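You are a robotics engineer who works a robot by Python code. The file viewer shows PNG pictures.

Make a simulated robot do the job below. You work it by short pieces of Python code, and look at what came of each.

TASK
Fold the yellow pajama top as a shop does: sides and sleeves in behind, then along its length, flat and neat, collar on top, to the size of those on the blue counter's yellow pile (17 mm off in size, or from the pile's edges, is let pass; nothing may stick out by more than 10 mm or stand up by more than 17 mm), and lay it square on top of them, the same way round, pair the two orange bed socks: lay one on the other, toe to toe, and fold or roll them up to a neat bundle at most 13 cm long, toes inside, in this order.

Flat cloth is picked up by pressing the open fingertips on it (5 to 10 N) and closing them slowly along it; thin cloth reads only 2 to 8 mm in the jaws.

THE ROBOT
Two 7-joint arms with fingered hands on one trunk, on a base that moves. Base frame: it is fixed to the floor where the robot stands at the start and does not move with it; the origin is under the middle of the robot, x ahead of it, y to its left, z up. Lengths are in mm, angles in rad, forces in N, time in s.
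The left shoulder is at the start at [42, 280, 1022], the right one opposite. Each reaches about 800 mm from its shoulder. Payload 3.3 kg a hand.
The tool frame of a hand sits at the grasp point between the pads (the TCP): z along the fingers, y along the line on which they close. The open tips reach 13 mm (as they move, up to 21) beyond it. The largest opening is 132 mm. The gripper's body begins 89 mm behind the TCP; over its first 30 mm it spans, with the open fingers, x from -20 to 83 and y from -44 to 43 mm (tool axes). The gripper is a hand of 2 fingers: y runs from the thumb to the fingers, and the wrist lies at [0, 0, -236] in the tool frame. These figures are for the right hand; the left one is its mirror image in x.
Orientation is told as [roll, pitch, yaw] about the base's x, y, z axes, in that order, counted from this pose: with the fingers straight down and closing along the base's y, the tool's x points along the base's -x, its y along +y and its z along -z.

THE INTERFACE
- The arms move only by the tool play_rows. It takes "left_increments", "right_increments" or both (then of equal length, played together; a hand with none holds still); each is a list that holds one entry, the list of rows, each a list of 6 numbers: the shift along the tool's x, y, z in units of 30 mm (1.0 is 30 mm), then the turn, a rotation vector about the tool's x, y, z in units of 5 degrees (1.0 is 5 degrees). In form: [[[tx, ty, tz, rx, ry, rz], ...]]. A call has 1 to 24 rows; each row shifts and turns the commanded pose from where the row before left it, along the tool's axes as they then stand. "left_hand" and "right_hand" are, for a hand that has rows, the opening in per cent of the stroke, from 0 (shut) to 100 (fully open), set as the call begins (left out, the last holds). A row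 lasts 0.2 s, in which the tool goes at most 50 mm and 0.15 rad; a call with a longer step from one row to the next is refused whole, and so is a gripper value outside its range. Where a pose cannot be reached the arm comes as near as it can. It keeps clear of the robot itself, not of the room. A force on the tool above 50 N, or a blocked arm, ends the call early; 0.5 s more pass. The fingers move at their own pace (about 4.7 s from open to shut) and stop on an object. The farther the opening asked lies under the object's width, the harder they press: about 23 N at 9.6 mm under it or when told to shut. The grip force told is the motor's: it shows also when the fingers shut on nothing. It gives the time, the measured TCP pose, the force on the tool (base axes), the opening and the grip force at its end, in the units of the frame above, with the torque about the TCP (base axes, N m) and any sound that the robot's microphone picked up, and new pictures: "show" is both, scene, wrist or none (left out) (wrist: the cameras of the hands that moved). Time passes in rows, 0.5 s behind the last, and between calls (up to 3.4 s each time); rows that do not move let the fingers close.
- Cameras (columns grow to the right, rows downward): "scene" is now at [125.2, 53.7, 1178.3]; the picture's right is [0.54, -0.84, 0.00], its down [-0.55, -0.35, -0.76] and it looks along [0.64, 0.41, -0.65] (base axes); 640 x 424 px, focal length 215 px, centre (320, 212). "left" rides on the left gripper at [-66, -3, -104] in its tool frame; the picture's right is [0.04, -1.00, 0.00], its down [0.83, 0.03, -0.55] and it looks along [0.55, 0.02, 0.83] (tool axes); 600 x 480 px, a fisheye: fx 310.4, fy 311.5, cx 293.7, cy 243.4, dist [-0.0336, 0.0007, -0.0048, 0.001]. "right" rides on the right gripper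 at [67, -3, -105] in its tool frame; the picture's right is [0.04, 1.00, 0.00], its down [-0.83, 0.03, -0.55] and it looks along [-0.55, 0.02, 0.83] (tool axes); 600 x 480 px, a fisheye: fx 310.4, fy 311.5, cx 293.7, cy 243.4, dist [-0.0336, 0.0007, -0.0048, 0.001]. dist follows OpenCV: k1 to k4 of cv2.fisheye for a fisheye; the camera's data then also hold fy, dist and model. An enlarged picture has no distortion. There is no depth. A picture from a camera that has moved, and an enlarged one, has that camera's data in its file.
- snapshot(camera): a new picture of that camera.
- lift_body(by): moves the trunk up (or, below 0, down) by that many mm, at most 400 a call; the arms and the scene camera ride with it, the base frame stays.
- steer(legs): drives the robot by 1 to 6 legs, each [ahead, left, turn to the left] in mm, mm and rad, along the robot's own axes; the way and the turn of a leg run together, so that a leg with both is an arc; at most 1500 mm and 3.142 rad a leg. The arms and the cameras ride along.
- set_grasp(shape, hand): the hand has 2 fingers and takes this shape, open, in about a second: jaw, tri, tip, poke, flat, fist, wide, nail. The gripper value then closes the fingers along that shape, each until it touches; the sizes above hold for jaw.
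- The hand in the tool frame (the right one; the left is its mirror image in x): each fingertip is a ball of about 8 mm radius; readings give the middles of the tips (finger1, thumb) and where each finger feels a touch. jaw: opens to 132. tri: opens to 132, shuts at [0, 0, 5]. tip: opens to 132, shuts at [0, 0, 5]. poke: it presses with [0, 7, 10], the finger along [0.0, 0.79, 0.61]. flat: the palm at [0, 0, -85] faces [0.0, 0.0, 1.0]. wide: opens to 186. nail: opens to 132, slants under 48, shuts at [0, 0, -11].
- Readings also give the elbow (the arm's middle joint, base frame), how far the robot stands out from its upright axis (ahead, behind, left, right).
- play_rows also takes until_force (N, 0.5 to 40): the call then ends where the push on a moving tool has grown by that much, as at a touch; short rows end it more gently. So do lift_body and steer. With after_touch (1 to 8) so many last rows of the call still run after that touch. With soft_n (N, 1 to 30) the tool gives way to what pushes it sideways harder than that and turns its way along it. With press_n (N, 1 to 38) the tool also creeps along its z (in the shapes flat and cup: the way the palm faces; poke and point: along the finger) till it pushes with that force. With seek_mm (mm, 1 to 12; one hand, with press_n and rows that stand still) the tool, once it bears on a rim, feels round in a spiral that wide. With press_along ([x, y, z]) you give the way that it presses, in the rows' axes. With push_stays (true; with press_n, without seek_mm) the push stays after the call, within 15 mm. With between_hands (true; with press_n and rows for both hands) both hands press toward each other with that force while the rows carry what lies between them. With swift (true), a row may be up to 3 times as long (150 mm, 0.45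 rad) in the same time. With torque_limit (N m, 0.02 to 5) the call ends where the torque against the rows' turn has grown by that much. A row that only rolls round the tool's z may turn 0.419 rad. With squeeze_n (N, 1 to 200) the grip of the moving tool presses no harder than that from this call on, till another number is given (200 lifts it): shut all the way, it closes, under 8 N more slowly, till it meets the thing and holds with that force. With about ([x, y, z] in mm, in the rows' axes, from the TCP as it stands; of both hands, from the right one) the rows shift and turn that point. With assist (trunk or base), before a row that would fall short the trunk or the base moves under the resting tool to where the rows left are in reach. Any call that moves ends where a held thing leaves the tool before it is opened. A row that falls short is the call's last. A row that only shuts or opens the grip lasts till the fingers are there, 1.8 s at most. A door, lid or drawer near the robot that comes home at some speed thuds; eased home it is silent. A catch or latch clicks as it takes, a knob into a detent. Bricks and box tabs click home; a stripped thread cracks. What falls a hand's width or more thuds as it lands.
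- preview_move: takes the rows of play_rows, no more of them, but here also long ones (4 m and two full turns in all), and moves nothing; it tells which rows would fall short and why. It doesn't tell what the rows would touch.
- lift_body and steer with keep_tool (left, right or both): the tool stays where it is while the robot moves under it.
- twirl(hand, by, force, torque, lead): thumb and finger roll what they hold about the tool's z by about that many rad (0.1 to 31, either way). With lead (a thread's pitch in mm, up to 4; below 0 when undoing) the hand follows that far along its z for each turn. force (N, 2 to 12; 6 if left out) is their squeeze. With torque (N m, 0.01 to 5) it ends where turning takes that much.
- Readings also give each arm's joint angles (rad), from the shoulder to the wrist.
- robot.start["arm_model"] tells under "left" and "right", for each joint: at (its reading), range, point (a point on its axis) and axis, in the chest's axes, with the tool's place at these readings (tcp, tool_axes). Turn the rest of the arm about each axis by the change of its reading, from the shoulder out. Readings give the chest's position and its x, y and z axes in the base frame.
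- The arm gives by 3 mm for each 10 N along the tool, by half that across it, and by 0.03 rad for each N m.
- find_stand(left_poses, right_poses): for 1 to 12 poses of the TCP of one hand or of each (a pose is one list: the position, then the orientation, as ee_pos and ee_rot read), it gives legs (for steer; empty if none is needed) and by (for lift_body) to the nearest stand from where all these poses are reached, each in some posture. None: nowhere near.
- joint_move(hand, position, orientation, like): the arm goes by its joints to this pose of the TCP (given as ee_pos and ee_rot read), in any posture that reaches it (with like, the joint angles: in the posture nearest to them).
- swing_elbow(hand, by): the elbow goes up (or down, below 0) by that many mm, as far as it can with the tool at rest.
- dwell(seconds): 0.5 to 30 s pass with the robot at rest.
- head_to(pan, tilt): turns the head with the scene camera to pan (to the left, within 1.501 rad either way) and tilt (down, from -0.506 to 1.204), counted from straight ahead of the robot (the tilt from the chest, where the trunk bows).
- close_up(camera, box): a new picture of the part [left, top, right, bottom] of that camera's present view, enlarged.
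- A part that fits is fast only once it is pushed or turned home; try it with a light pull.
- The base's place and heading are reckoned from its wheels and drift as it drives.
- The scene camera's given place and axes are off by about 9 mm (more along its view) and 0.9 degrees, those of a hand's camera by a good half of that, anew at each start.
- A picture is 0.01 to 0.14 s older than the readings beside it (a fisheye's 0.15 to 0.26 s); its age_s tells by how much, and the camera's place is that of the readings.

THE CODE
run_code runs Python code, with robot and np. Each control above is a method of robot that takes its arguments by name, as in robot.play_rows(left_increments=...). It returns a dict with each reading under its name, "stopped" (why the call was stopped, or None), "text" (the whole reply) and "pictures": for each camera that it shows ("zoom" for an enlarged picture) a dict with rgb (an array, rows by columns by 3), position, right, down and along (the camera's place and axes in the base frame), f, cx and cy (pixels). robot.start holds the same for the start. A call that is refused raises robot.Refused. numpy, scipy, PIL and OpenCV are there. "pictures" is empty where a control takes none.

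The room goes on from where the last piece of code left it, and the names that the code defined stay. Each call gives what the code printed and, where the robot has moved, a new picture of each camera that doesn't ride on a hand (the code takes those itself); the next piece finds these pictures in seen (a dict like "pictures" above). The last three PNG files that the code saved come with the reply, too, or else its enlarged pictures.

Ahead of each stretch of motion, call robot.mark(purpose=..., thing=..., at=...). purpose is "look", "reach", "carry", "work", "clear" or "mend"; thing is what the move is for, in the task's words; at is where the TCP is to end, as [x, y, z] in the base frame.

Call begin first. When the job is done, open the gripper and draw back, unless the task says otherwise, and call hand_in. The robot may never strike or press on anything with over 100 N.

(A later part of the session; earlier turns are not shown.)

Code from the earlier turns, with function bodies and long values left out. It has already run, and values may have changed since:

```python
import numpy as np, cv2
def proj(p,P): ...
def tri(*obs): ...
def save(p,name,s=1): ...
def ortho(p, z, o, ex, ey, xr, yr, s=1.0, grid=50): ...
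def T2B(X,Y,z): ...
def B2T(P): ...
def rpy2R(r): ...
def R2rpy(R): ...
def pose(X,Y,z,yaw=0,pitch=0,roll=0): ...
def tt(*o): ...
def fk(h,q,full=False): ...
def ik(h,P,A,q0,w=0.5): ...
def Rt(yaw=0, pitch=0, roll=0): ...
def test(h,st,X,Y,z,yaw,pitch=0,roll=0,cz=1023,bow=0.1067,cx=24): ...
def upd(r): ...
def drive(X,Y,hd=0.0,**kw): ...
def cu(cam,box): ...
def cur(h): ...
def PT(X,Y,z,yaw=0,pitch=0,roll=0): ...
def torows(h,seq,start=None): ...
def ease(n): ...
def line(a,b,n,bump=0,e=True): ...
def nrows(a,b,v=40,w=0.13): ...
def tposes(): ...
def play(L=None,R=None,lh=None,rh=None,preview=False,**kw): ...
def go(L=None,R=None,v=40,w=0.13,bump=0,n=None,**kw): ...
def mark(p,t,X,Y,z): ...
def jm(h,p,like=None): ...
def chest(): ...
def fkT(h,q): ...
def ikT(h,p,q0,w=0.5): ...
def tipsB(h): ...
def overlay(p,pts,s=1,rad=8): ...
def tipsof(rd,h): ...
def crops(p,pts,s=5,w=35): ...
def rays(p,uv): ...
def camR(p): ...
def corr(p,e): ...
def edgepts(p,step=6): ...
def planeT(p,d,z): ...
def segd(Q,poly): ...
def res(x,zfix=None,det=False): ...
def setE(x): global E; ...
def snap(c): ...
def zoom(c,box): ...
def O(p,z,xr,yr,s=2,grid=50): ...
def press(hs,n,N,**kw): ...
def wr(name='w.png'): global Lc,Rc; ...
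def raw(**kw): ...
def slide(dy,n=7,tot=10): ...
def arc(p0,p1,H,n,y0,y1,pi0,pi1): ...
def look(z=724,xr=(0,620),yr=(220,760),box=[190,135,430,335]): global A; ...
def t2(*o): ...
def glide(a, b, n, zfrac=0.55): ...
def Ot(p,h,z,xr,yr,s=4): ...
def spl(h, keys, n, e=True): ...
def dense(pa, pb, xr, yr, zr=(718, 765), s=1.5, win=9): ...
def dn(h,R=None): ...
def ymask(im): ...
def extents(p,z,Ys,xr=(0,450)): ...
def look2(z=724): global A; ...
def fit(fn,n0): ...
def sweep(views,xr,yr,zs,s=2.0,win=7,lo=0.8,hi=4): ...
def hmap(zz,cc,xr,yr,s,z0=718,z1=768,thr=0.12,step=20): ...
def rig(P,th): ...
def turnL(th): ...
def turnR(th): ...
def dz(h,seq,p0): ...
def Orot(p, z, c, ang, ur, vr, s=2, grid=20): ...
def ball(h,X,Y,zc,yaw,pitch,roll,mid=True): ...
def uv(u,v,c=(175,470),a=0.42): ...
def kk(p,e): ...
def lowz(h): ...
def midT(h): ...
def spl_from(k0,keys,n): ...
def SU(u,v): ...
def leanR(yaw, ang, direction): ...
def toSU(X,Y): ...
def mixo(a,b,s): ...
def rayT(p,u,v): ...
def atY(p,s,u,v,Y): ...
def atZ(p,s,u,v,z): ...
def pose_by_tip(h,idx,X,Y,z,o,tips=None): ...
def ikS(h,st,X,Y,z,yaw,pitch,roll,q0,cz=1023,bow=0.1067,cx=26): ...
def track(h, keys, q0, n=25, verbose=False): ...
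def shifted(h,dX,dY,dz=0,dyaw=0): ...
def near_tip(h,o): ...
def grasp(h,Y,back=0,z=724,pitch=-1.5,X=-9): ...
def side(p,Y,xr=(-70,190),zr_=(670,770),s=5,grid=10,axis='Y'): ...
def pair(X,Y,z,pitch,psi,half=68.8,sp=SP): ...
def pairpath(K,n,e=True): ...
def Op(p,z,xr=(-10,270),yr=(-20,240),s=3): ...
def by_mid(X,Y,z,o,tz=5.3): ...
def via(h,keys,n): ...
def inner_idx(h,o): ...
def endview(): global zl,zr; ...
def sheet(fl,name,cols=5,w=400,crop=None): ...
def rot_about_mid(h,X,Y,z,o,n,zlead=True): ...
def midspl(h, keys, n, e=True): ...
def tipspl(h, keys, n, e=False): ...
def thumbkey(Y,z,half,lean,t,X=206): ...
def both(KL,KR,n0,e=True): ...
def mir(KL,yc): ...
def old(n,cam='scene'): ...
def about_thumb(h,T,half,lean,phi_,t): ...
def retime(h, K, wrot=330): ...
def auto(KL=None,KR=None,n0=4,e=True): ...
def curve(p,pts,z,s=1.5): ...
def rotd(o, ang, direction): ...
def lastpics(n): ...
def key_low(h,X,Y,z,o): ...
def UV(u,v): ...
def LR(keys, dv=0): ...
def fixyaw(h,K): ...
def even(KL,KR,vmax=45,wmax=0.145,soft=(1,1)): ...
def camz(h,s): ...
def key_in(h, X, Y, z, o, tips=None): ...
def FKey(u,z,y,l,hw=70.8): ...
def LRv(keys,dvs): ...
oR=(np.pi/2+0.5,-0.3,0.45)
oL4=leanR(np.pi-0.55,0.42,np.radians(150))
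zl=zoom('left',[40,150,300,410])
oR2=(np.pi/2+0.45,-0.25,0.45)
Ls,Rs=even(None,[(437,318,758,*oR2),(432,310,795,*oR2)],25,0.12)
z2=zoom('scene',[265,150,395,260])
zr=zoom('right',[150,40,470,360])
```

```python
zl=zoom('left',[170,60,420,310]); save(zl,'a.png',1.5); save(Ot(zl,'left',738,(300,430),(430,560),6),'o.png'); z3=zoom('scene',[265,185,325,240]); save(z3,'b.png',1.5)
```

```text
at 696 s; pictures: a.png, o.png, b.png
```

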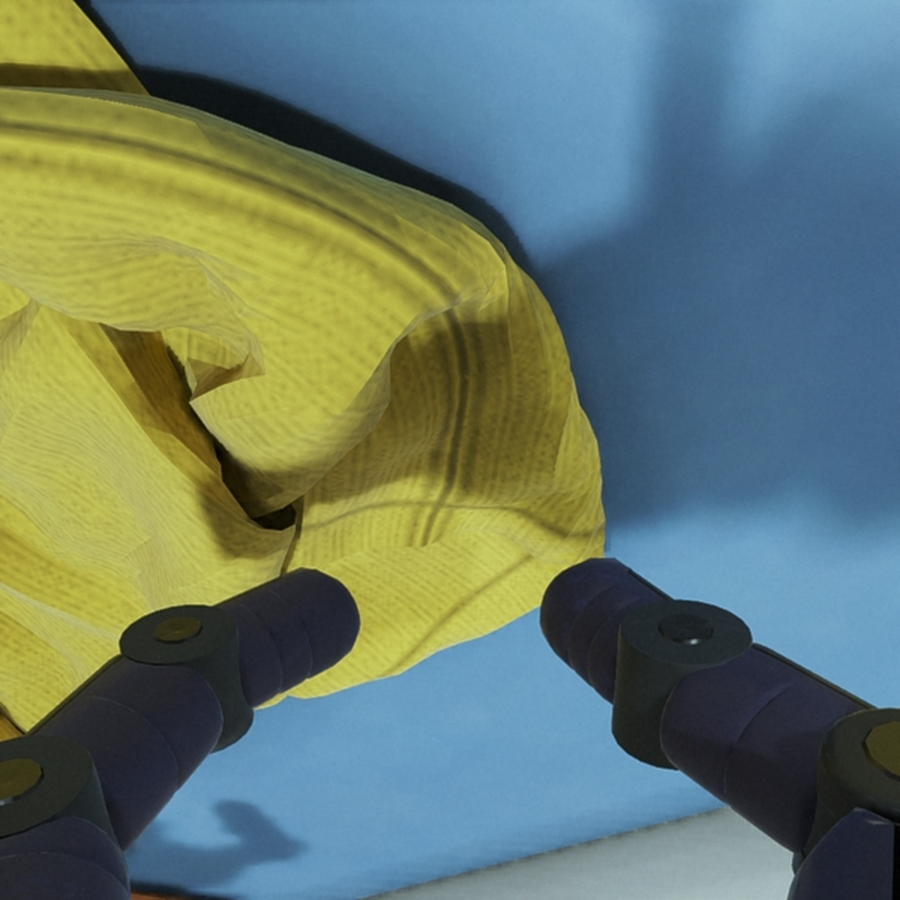

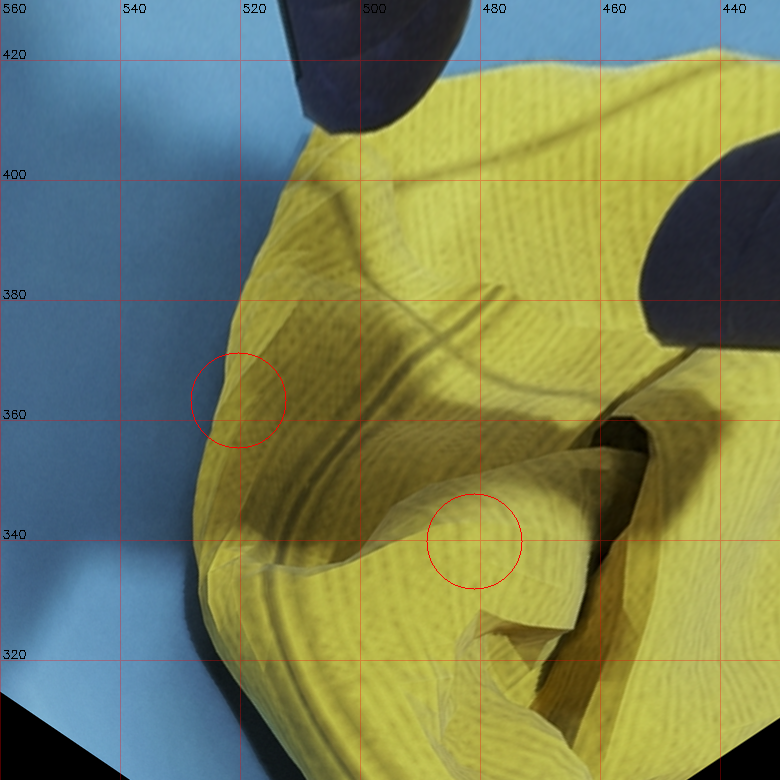

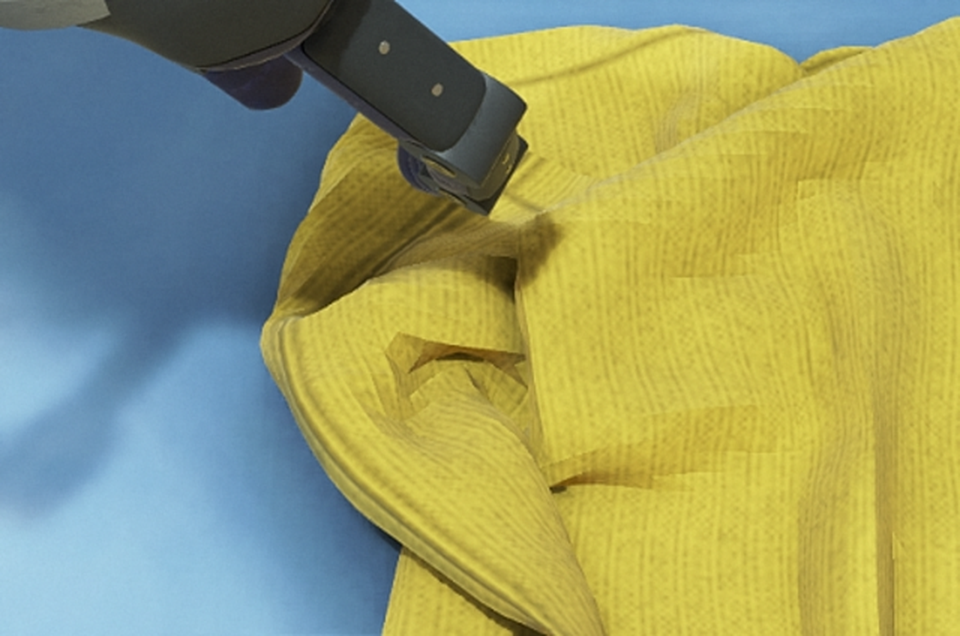

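```python
mark('mend','left side seam of the pajama top',362,520,780)
Ls,Rs=even([(359,505,755,*oL4),(360,505,732,*oL4)],None,18,0.14); r=play(Ls,None)
print([B2T(t).round(1) for t in tipsB('left')])
zl=zoom('left',[190,110,400,320]); save(zl,'c.png',1.2)
Ls=midspl('left',[(359,503,731.5,*oL4,1)],3,False); r=play(Ls+[Ls[-1]]*4,None,lh=0)
oL5=leanR(np.pi-0.1,0.5,np.radians(125))
Ls,Rs=even([(358,510,758,*oL4),(355,522,783,*oL5)],None,16,0.12); r=play(Ls,None)
zl=zoom('left',[130,60,450,380]); save(zl,'a.png',1.4); z2=zoom('scene',[245,150,385,260]); save(z2,'b.png',1.7)
```

```text
left T [358.  505.9 737.2] yaw,roll,pitch [ 2.633 -0.202 -0.37 ] F [-0.1, 0.3, 0.2] open 27.6 grip 0.1 tips [[-0.1, 22.3, 5.3], [-0.8, -23.5, 5.2]] q [1.803, 0.279, -1.777, 1.648, -1.114, -0.209, 0.806]
right T [431.1 307.8 799.2] yaw,roll,pitch [ 2.018  0.444 -0.249] F [-0.7, -0.6, 0.5] open 19.2 grip 0.1 tips [[0.9, 17.3, 5.1], [-0.3, -17.8, 4.7]] q [1.892, 0.335, -1.833, 1.162, -0.956, 0.365, -1.101]
t 697.6 stopped None base [-1.42409e+02  4.23405e+02  3.31000e-01] chest [-114.  422. 1025.]
["left joints allow a turn about the tool's z of: [4.189, -2.269]"]
[array([348.3, 485.8, 732. ]), array([371.4, 525.3, 732.4])]
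left T [357.6 503.7 736.3] yaw,roll,pitch [ 2.633 -0.202 -0.37 ] F [0.4, 0.0, 0.5] open 0.0 grip 22.4 tips [[-0.1, 3.7, 4.8], [0.6, -4.3, 4.9]] q [1.799, 0.274, -1.777, 1.644, -1.114, -0.211, 0.808]
right T [431.  307.8 799. ] yaw,roll,pitch [ 2.018  0.443 -0.247] F [-0.4, -0.3, 0.2] open 19.2 grip 0.0 tips [[0.9, 17.3, 5.1], [-0.3, -17.8, 4.7]] q [1.892, 0.335, -1.833, 1.161, -0.956, 0.365, -1.101]
t 699.5 stopped None base [-1.42409e+02  4.23405e+02  3.31000e-01] chest [-114.  422. 1025.]
["left joints allow a turn about the tool's z of: [4.189, -2.269]"]
left T [353.5 524.3 787.1] yaw,roll,pitch [ 3.105 -0.411 -0.307] F [-0.2, 0.2, -0.2] open 0.0 grip 3.1 tips [[0.2, 6.9, 5.4], [0.5, -7.1, 4.0]] q [1.773, 0.52, -1.58, 1.717, -1.103, -0.037, 1.11]
right T [431.1 308.  799.3] yaw,roll,pitch [ 2.018  0.443 -0.247] F [-0.5, -0.8, 0.5] open 19.2 grip 0.0 tips [[0.9, 17.3, 5.1], [-0.3, -17.8, 4.7]] q [1.892, 0.335, -1.833, 1.162, -0.956, 0.365, -1.101]
t 701.6 stopped None base [-1.42409e+02  4.23405e+02  3.31000e-01] chest [-114.  423. 1025.]
["left joints allow a turn about the tool's z of: [4.363, -1.92]"]
at 702 s; pictures: scene, c.png, a.png, b.png
```

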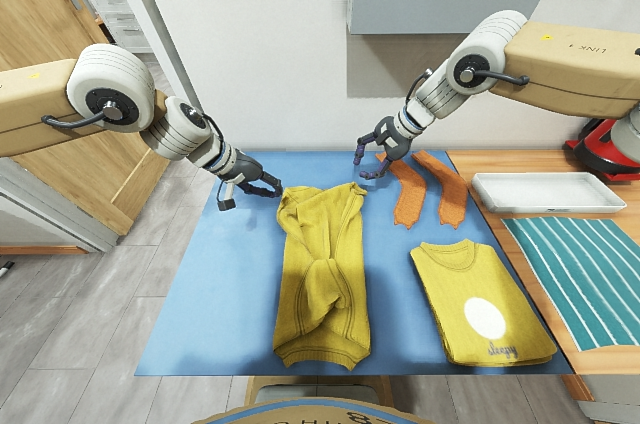

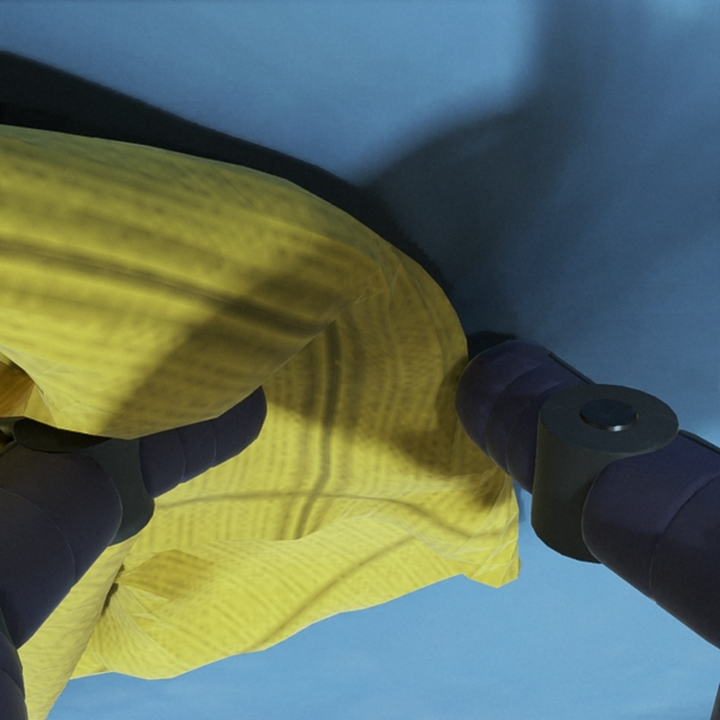

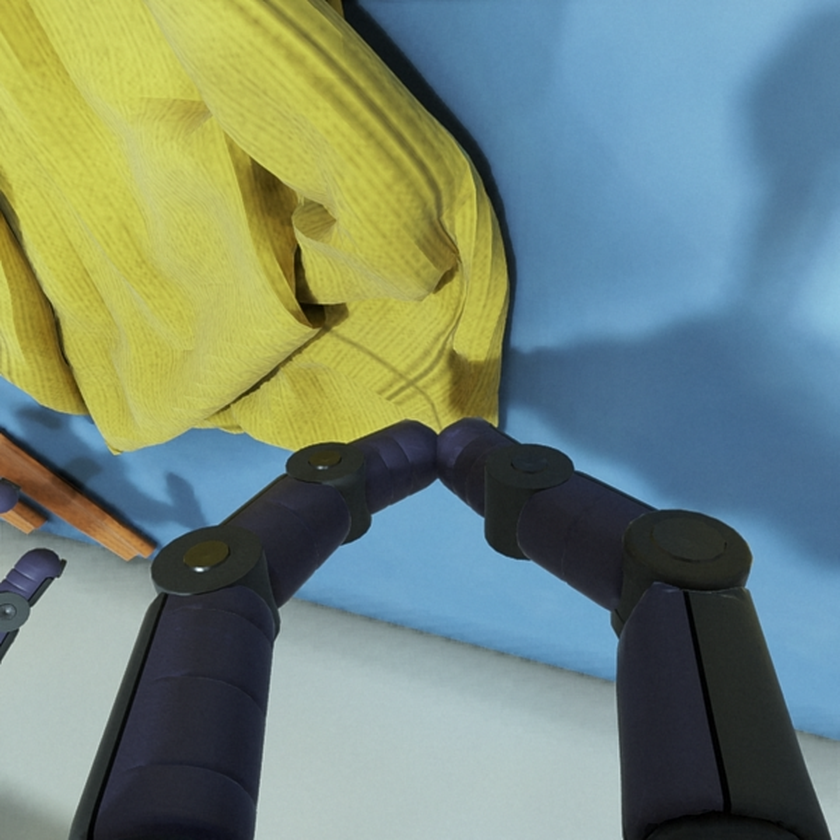

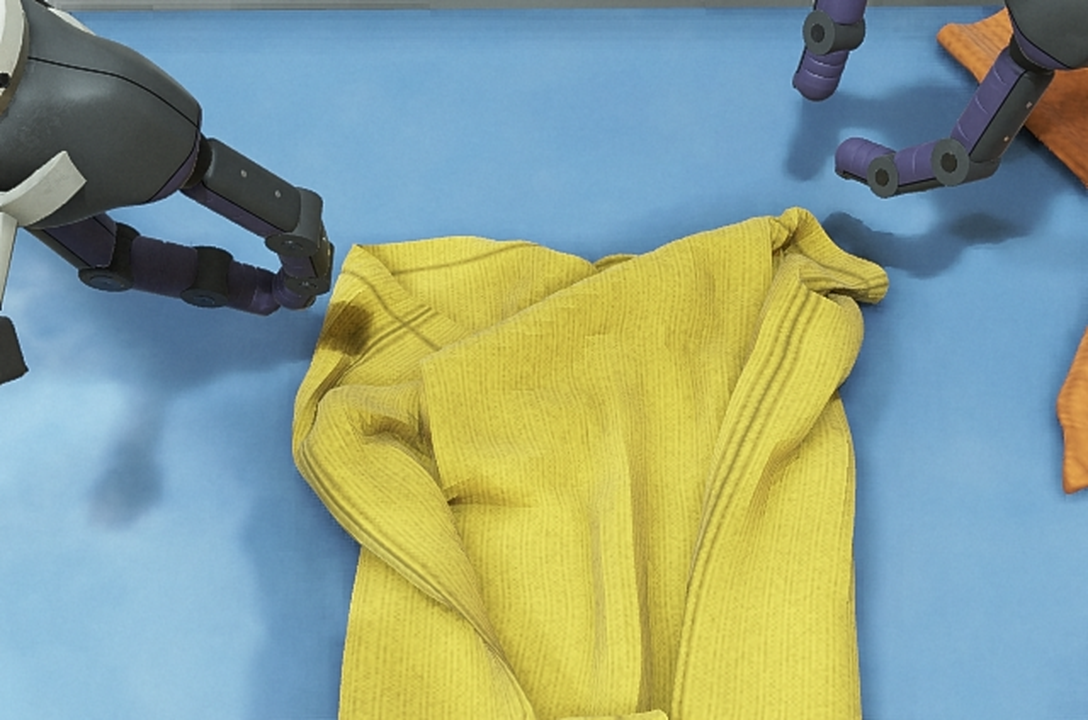

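```python
import inspect
tposes()
Z1=zoom('scene',[225,140,405,385]);save(Z1,'z1.png',1)
Z2=zoom('scene',[265,150,395,260]);save(Z2,'z2.png',1)
wr()
print(Z1['rgb'].shape,Z2['rgb'].shape)
```

```text
left T [353.5 524.3 787.1] yaw,roll,pitch [ 3.105 -0.411 -0.307] F [-0.2, 0.2, -0.2] open 0.0 grip 3.1 tips [[0.2, 6.9, 5.4], [0.5, -7.1, 4.0]] q [1.773, 0.52, -1.58, 1.717, -1.103, -0.037, 1.11]
right T [431.1 308.  799.3] yaw,roll,pitch [ 2.018  0.443 -0.247] F [-0.5, -0.8, 0.5] open 19.2 grip 0.0 tips [[0.9, 17.3, 5.1], [-0.3, -17.8, 4.7]] q [1.892, 0.335, -1.833, 1.162, -0.956, 0.365, -1.101]
t 701.6 stopped None base [-1.42409e+02  4.23405e+02  3.31000e-01] chest [-114.  423. 1025.]
(424, 640, 3) (424, 640, 3)
at 702 s; pictures: z1.png, z2.png, w.png
```

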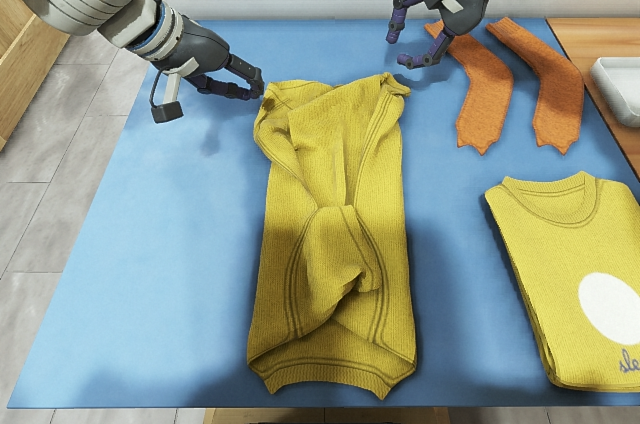

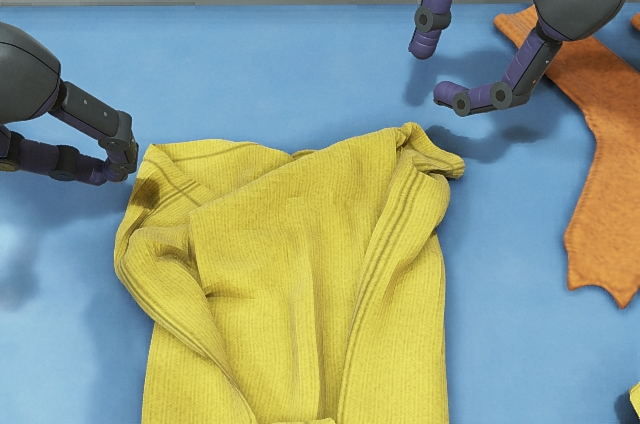

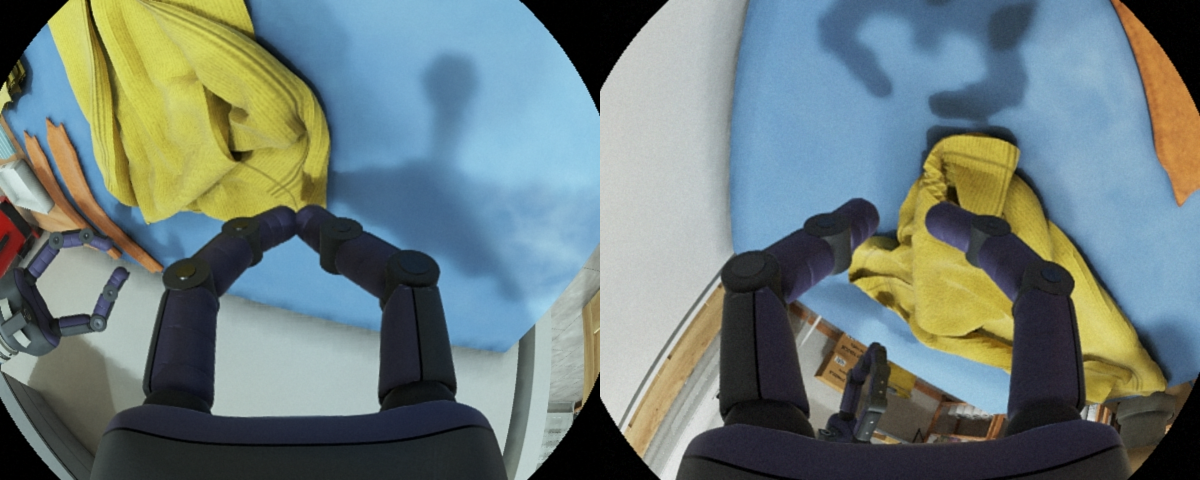

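```python
ZL=zoom('left',[110,30,370,240]);save(ZL,'zl.png',1.6)
ZR=zoom('right',[240,110,520,340]);save(ZR,'zr.png',1.6)
Z3=zoom('scene',[280,165,340,225]);save(Z3,'z3.png',1.6)
print(ZL['rgb'].shape,ZR['rgb'].shape,Z3['rgb'].shape)
```

```text
(600, 600, 3) (600, 600, 3) (424, 640, 3)
at 702 s; pictures: zl.png, zr.png, z3.png
```

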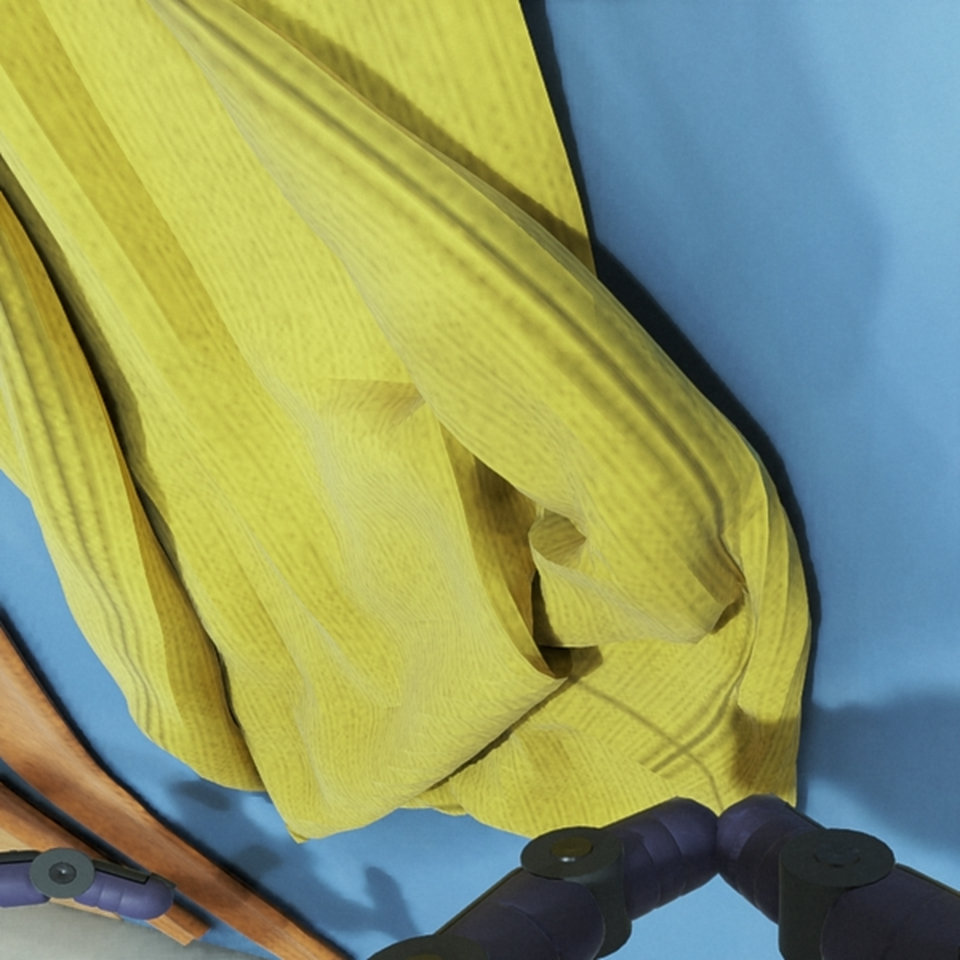

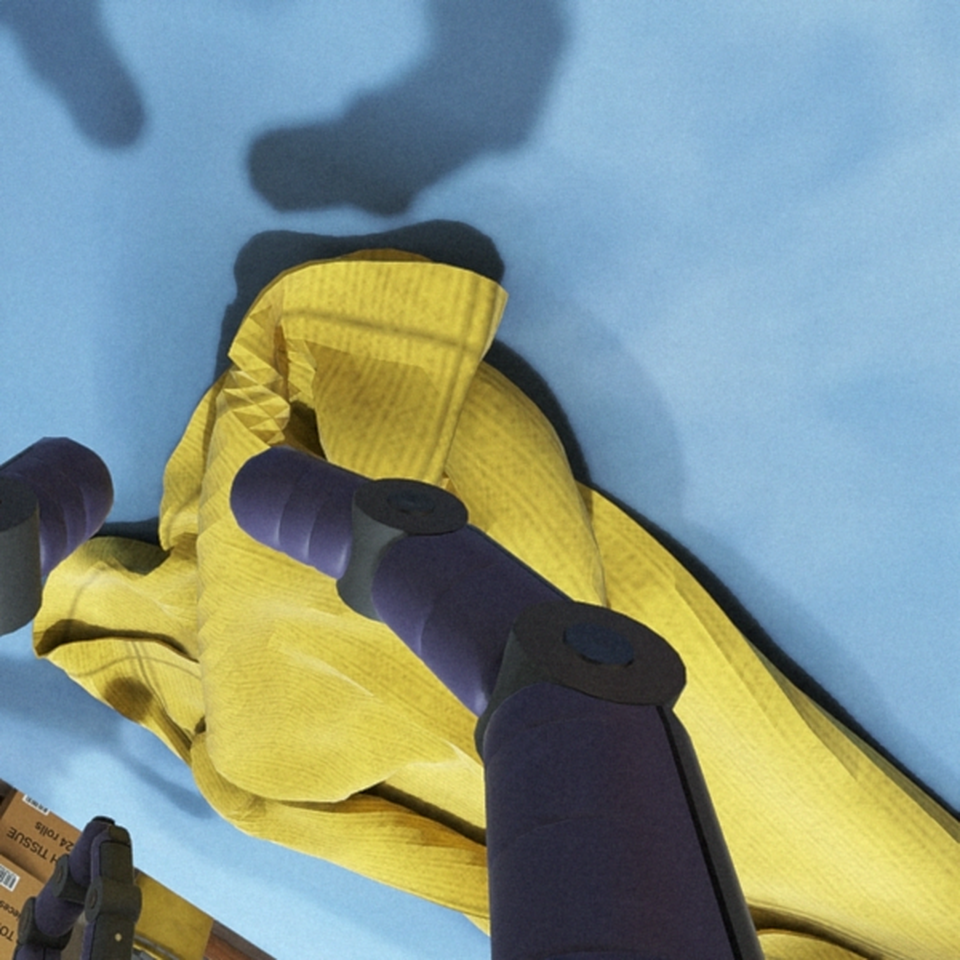

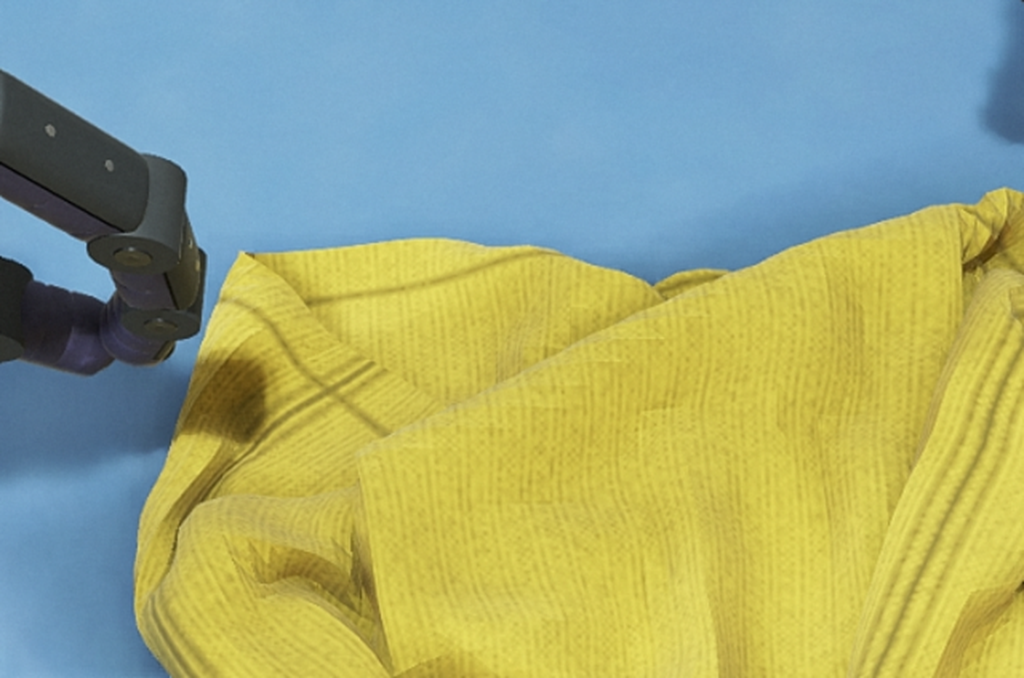

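```python
Z4=zoom('scene',[335,160,385,210]);save(Z4,'z4.png',1.6)
print(t2((Z2,1,463,178),(ZR,1.6,505,290)))
for nm,uv in dict(seamend=(505,290),hem2=(380,258),hem3=(280,285),hem4=(232,352),seamin=(440,470),cross=(465,345)).items():
    print(nm,[atZ(ZR,1.6,*uv,z) for z in(730,738,746)])
print('left cross',t2((Z3,1.6,330,388),(ZL,1.6,682,755)))
print('knee',t2((Z3,1.6,205,500),(ZL,1.6,738,600)))
print('rollcorner',t2((Z3,1.6,358,452),(ZL,1.6,565,680)))
for nm,uv in dict(loop=(245,253),seamend=(370,360),cross=(330,388),seamedge=(200,505),edge1=(180,420),edge2=(140,520),hemin=(440,408)).items():
    print(nm,[atZ(Z3,1.6,*uv,z) for z in(726,732,738)])
save(np.hstack([O(Z2,730,(280,470),(250,580),3,20)]),'o.png')
```

```text
(array([400.4, 284.7, 724.4]), array([1.5, 1.5]))
seamend [array([402.7, 283.5, 730. ]), array([404.9, 279.7, 738. ]), array([407.2, 276. , 746. ])]
hem2 [array([424.4, 293.8, 730. ]), array([425.6, 289.5, 738. ]), array([426.7, 285.2, 746. ])]
hem3 [array([436.5, 312.1, 730. ]), array([437. , 306.8, 738. ]), array([437.5, 301.5, 746. ])]
hem4 [array([435.6, 333.8, 730. ]), array([436.1, 327.4, 738. ]), array([436.7, 320.9, 746. ])]
seamin [array([380.5, 324.4, 730. ]), array([384. , 318.5, 738. ]), array([387.5, 312.6, 746. ])]
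cross [array([399.6, 296.9, 730. ]), array([402. , 292.4, 738. ]), array([404.5, 287.9, 746. ])]
left cross (array([390.8, 484.3, 723.5]), array([0.9, 0.9]))
knee (array([346. , 509.6, 729.5]), array([3.6, 3.6]))
rollcorner (array([353.3, 473.2, 743.9]), array([0.5, 0.5]))
loop [array([432.5, 508.3, 726. ]), array([426.6, 507. , 732. ]), array([420.7, 505.7, 738. ])]
seamend [array([396.3, 474.7, 726. ]), array([391. , 473.9, 732. ]), array([385.6, 473. , 738. ])]
cross [array([387.4, 483.8, 726. ]), array([382.2, 482.8, 732. ]), array([376.9, 481.8, 738. ])]
seamedge [array([351.8, 511.2, 726. ]), array([347. , 509.9, 732. ]), array([342.3, 508.5, 738. ])]
edge1 [array([377.5, 518.6, 726. ]), array([372.4, 517.2, 732. ]), array([367.3, 515.7, 738. ])]
edge2 [array([347.5, 524.5, 726. ]), array([342.8, 523. , 732. ]), array([338.1, 521.5, 738. ])]
hemin [array([381. , 457.1, 726. ]), array([375.8, 456.5, 732. ]), array([370.7, 455.9, 738. ])]
at 702 s; pictures: z4.png, o.png
```

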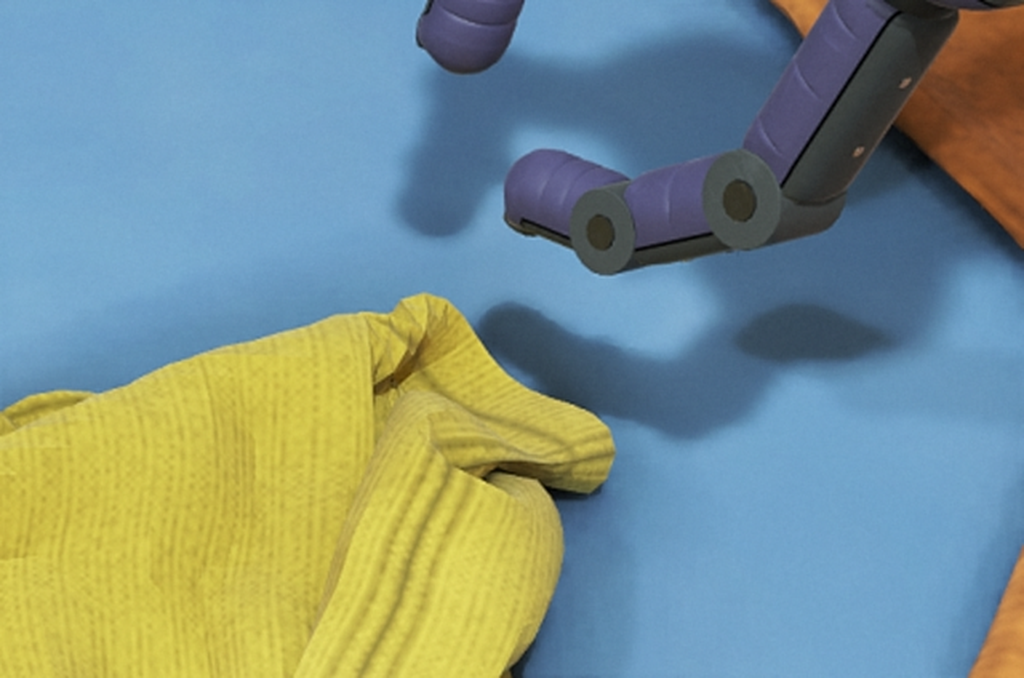

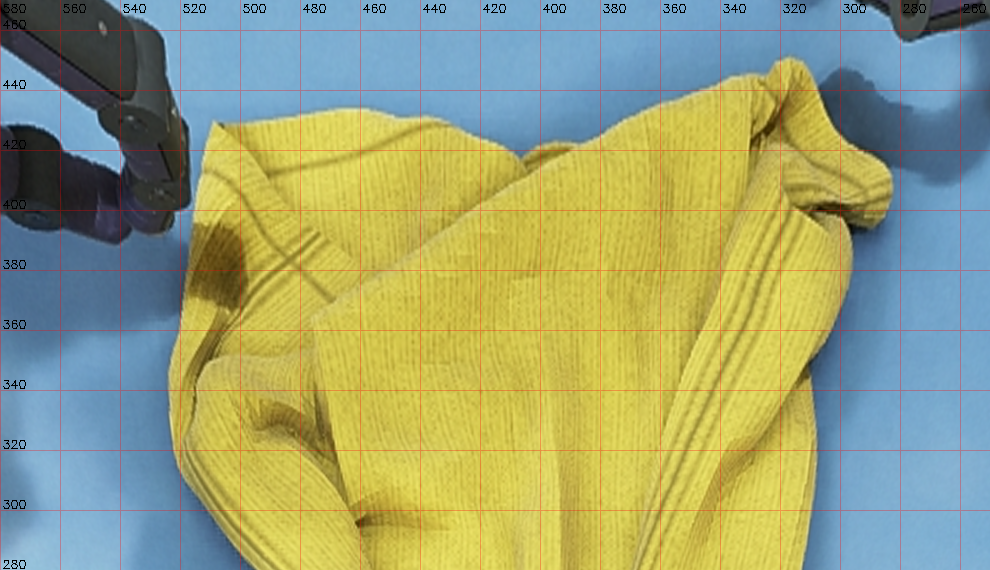

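```python
oR=leanR(2.23,0.15,2.23)
print(oR)
oL=(3.1,-0.3,-0.1)
KR=[(404,298,765,*mixo((2.018,-0.247,0.443),oR,0.9)),(399,295,734,*oR)]
KL=[(372,500,780,*mixo((3.105,-0.307,-0.411),oL,0.6)),(384,484,755,*oL)]
Ls,Rs=even(KL,KR,vmax=25)
print(len(Ls));r=play(Ls,Rs,preview=True)
P,R=Rs[-1];print([B2T(P+R@np.array(t)).round(1) for t in([0,21.5,5],[0,-21.5,5])],B2T(P+R@np.array([0,0,-236])).round())
```

```text
(2.2354749477364297, -0.09230538917380149, -0.11840435777671932)
7
every row is in reach
left fingertips at the last pose, as now bent (base frame): [[619.0, 606.0, 756.0], [615.0, 619.0, 756.0]]
right fingertips at the last pose, as now bent (base frame): [[684.0, 425.0, 734.0], [703.0, 454.0, 734.0]]
[array([382. , 281.9, 734.3]), array([416. , 308.2, 734.3])] [377. 324. 973.]
at 702 s; pictures: scene
```

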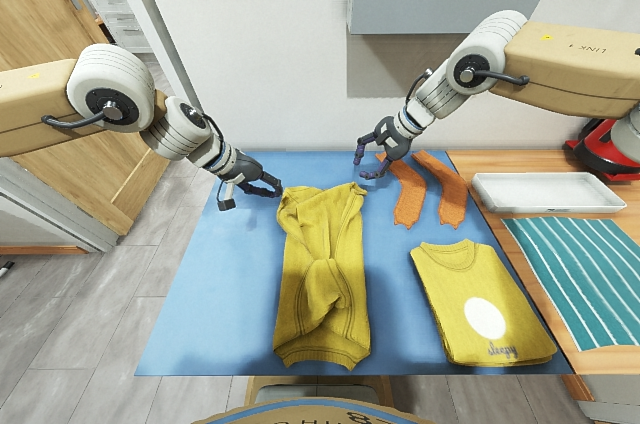

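```python
mark('mend','yellow pajama top, right hem corner',399,295,736)
r=play(Ls,Rs,rh=20.5)
Z2=zoom('scene',[265,150,395,260]);save(Z2,'z2.png',1.5)
ZR=zoom('right',[190,170,430,400]);ZL=zoom('left',[170,130,430,380]);save(np.hstack([ZL['rgb'],ZR['rgb']]),'w.png',1.2)
```

```text
left T [382.7 484.8 760.2] yaw,roll,pitch [ 3.098 -0.099 -0.298] F [0.3, 0.4, -0.2] open 0.0 grip 3.0 tips [[0.2, 6.9, 5.4], [0.5, -7.1, 4.0]] q [1.836, 0.052, -1.724, 1.257, -1.283, -0.049, 1.161]
right T [398.6 296.5 739.6] yaw,roll,pitch [ 2.239 -0.114 -0.092] F [-0.1, -0.2, -0.2] open 27.0 grip 0.1 tips [[0.6, 21.2, 5.1], [0.3, -23.0, 4.9]] q [1.892, -0.264, -2.337, 0.677, -1.222, 0.62, -1.253]
t 704.1 stopped None base [-1.42409e+02  4.23405e+02  3.31000e-01] chest [-114.  423. 1025.]
["left joints allow a turn about the tool's z of: [4.538, -1.92]", "right joints allow a turn about the tool's z of: [0.349, -1.92]"]
at 704 s; pictures: scene, z2.png, w.png
```

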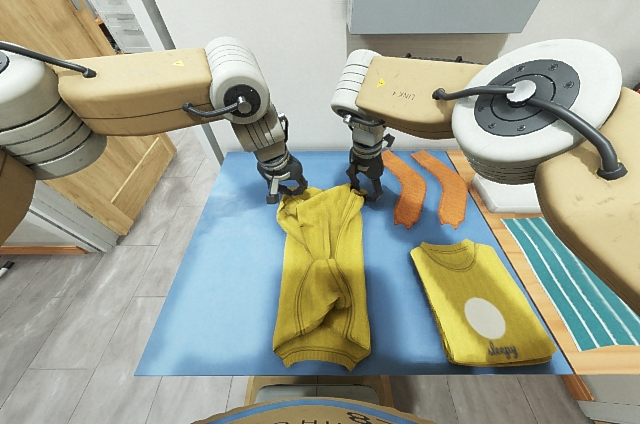

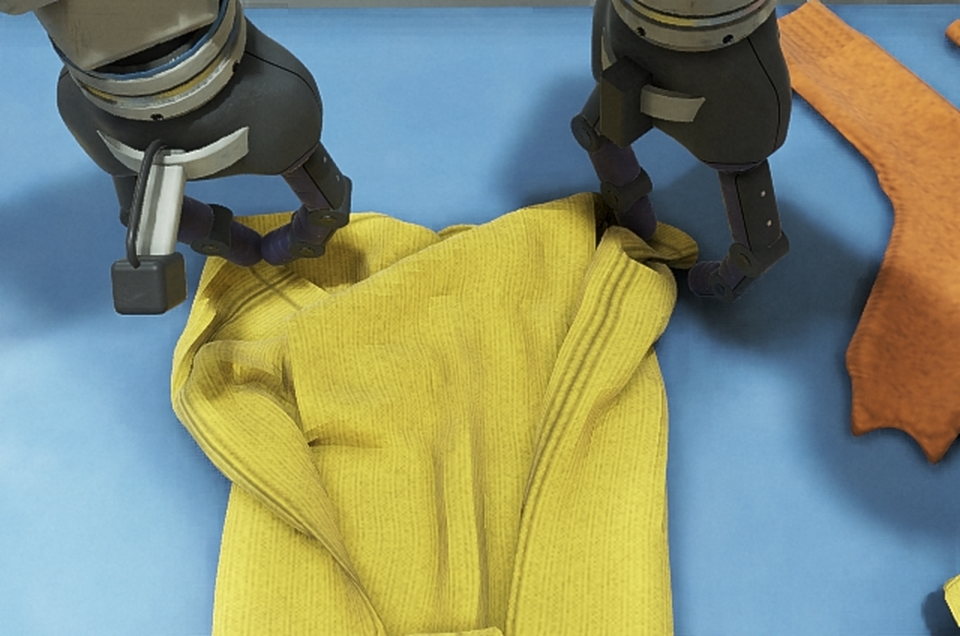

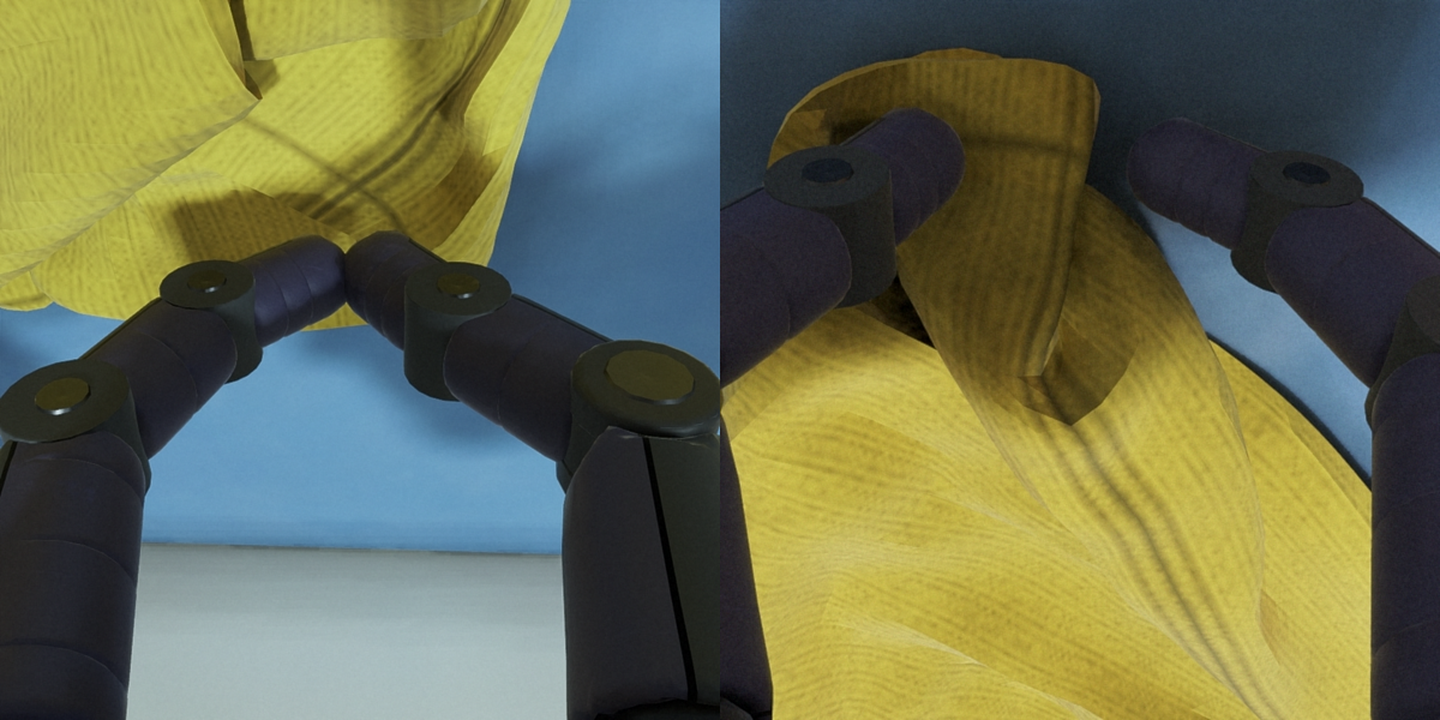

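```python
r=press(['right'],3,5)
r=raw(right_increments=slide(-13,5,9),right_hand=0,press_n=5)
ZR=zoom('right',[190,170,430,400]);Z4=zoom('scene',[335,160,385,210]);save(np.hstack([cv2.resize(Z4['rgb'],(905,600)),ZR['rgb']]),'w.png')
```

```text
left T [382.8 484.9 760.2] yaw,roll,pitch [ 3.098 -0.099 -0.298] F [0.2, 0.3, 0.0] open 0.0 grip 2.2 tips [[0.2, 6.9, 5.4], [0.5, -7.1, 4.0]] q [1.836, 0.052, -1.724, 1.257, -1.283, -0.049, 1.159]
right T [398.9 295.9 735. ] yaw,roll,pitch [ 2.24  -0.113 -0.094] F [0.3, -0.5, 2.1] open 27.0 grip 0.0 tips [[0.6, 21.2, 5.1], [0.3, -23.0, 4.9]] q [1.881, -0.262, -2.337, 0.675, -1.213, 0.611, -1.251]
t 705.0 stopped None base [-1.42409e+02  4.23405e+02  3.31000e-01] chest [-114.  423. 1025.]
["right joints allow a turn about the tool's z of: [0.349, -1.92]"]
left T [382.5 484.9 760.3] yaw,roll,pitch [ 3.098 -0.1   -0.3  ] F [0.4, 0.2, -0.1] open 0.0 grip 3.1 tips [[0.2, 6.9, 5.4], [0.5, -7.1, 4.0]] q [1.834, 0.052, -1.726, 1.251, -1.279, -0.049, 1.157]
right T [404.2 299.7 736. ] yaw,roll,pitch [ 2.24  -0.114 -0.095] F [-2.0, -1.3, 7.1] open 0.0 grip 20.7 tips [[0.6, 8.1, 7.5], [-0.1, -8.7, 5.9]] q [1.915, -0.3, -2.513, 0.712, -1.047, 0.752, -1.114]
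t 706.5 stopped None base [-1.42409e+02  4.23405e+02  3.31000e-01] chest [-115.  423. 1026.]
["right hand out of reach, approached as far as the arm can: row 3 (row 3: the arm would meet the robot's body; short by 1.0 mm and 0.0 rad)"]
at 707 s; pictures: scene, w.png
```

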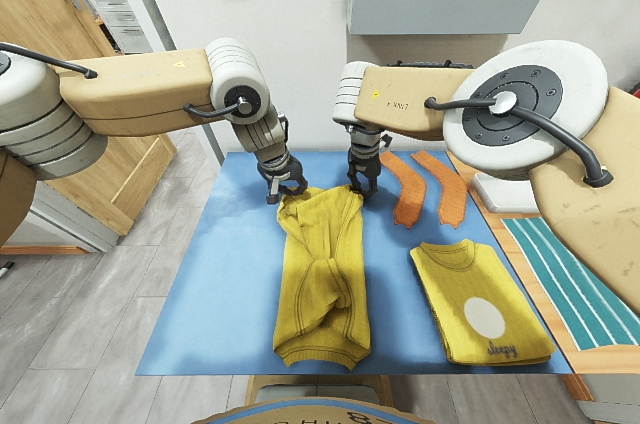

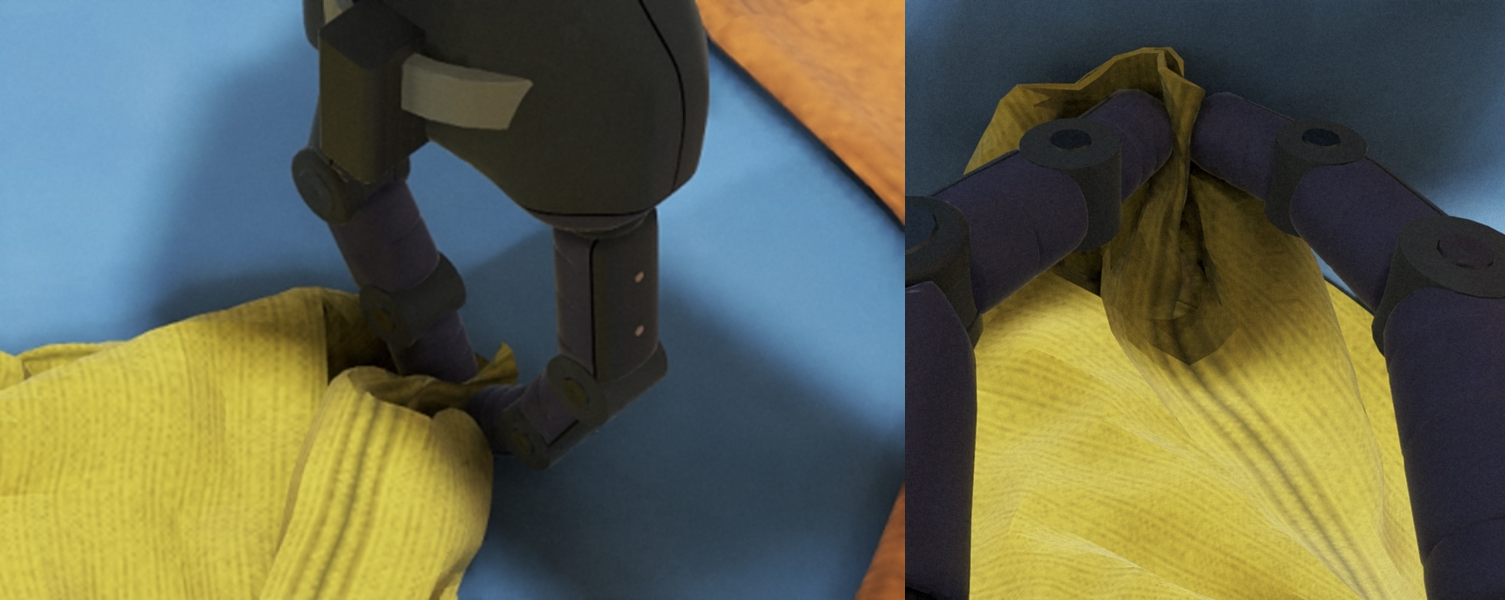

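```python
oR0=(2.24,-0.095,-0.114);oR=(2.7,-0.2,0.4)
KR=[(403,294,744,*mixo(oR0,oR,0.35)),(402,274,748,*oR)]
KL=[(385,484,748,*oL),(386,484,738,*oL)]
Ls,Rs=even(KL,KR,vmax=15,wmax=0.13)
print(len(Ls));r=play(Ls,Rs,preview=True)
if 'every row is in reach' in r['text']:
    mark('mend','yellow pajama top, right hem corner',402,274,752)
    r=play(Ls,Rs)
    Z2=zoom('scene',[265,150,395,260]);save(Z2,'z2.png',1.5)
    ZR=zoom('right',[130,110,490,470]);ZL=zoom('left',[170,130,430,380]);save(np.hstack([ZL['rgb'],ZR['rgb']]),'w.png',1.2)
```

```text
7
every row is in reach
left fingertips at the last pose, as now bent (base frame): [[621.0, 606.0, 739.0], [617.0, 619.0, 739.0]]
right fingertips at the last pose, as now bent (base frame): [[704.0, 413.0, 741.0], [705.0, 428.0, 750.0]]
left T [384.7 483.5 743.5] yaw,roll,pitch [ 3.098 -0.097 -0.298] F [0.2, 0.3, -0.1] open 0.0 grip 3.2 tips [[0.2, 6.9, 5.4], [0.5, -7.1, 4.0]] q [1.826, 0.044, -1.777, 1.25, -1.23, -0.044, 1.164]
right T [401.5 272.8 749.5] yaw,roll,pitch [ 2.696  0.399 -0.199] F [-0.3, -0.3, 0.4] open 0.0 grip 10.4 tips [[-0.4, 8.3, 6.5], [-0.1, -8.7, 5.9]] q [1.963, 0.407, -2.133, 1.374, -0.709, 0.38, -1.611]
t 709.5 stopped None base [-1.42409e+02  4.23405e+02  3.31000e-01] chest [-114.  422. 1024.]
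["left joints allow a turn about the tool's z of: [4.538, -1.92]", "right joints allow a turn about the tool's z of: [5.061, -1.571]"]
at 710 s; pictures: scene, z2.png, w.png
```

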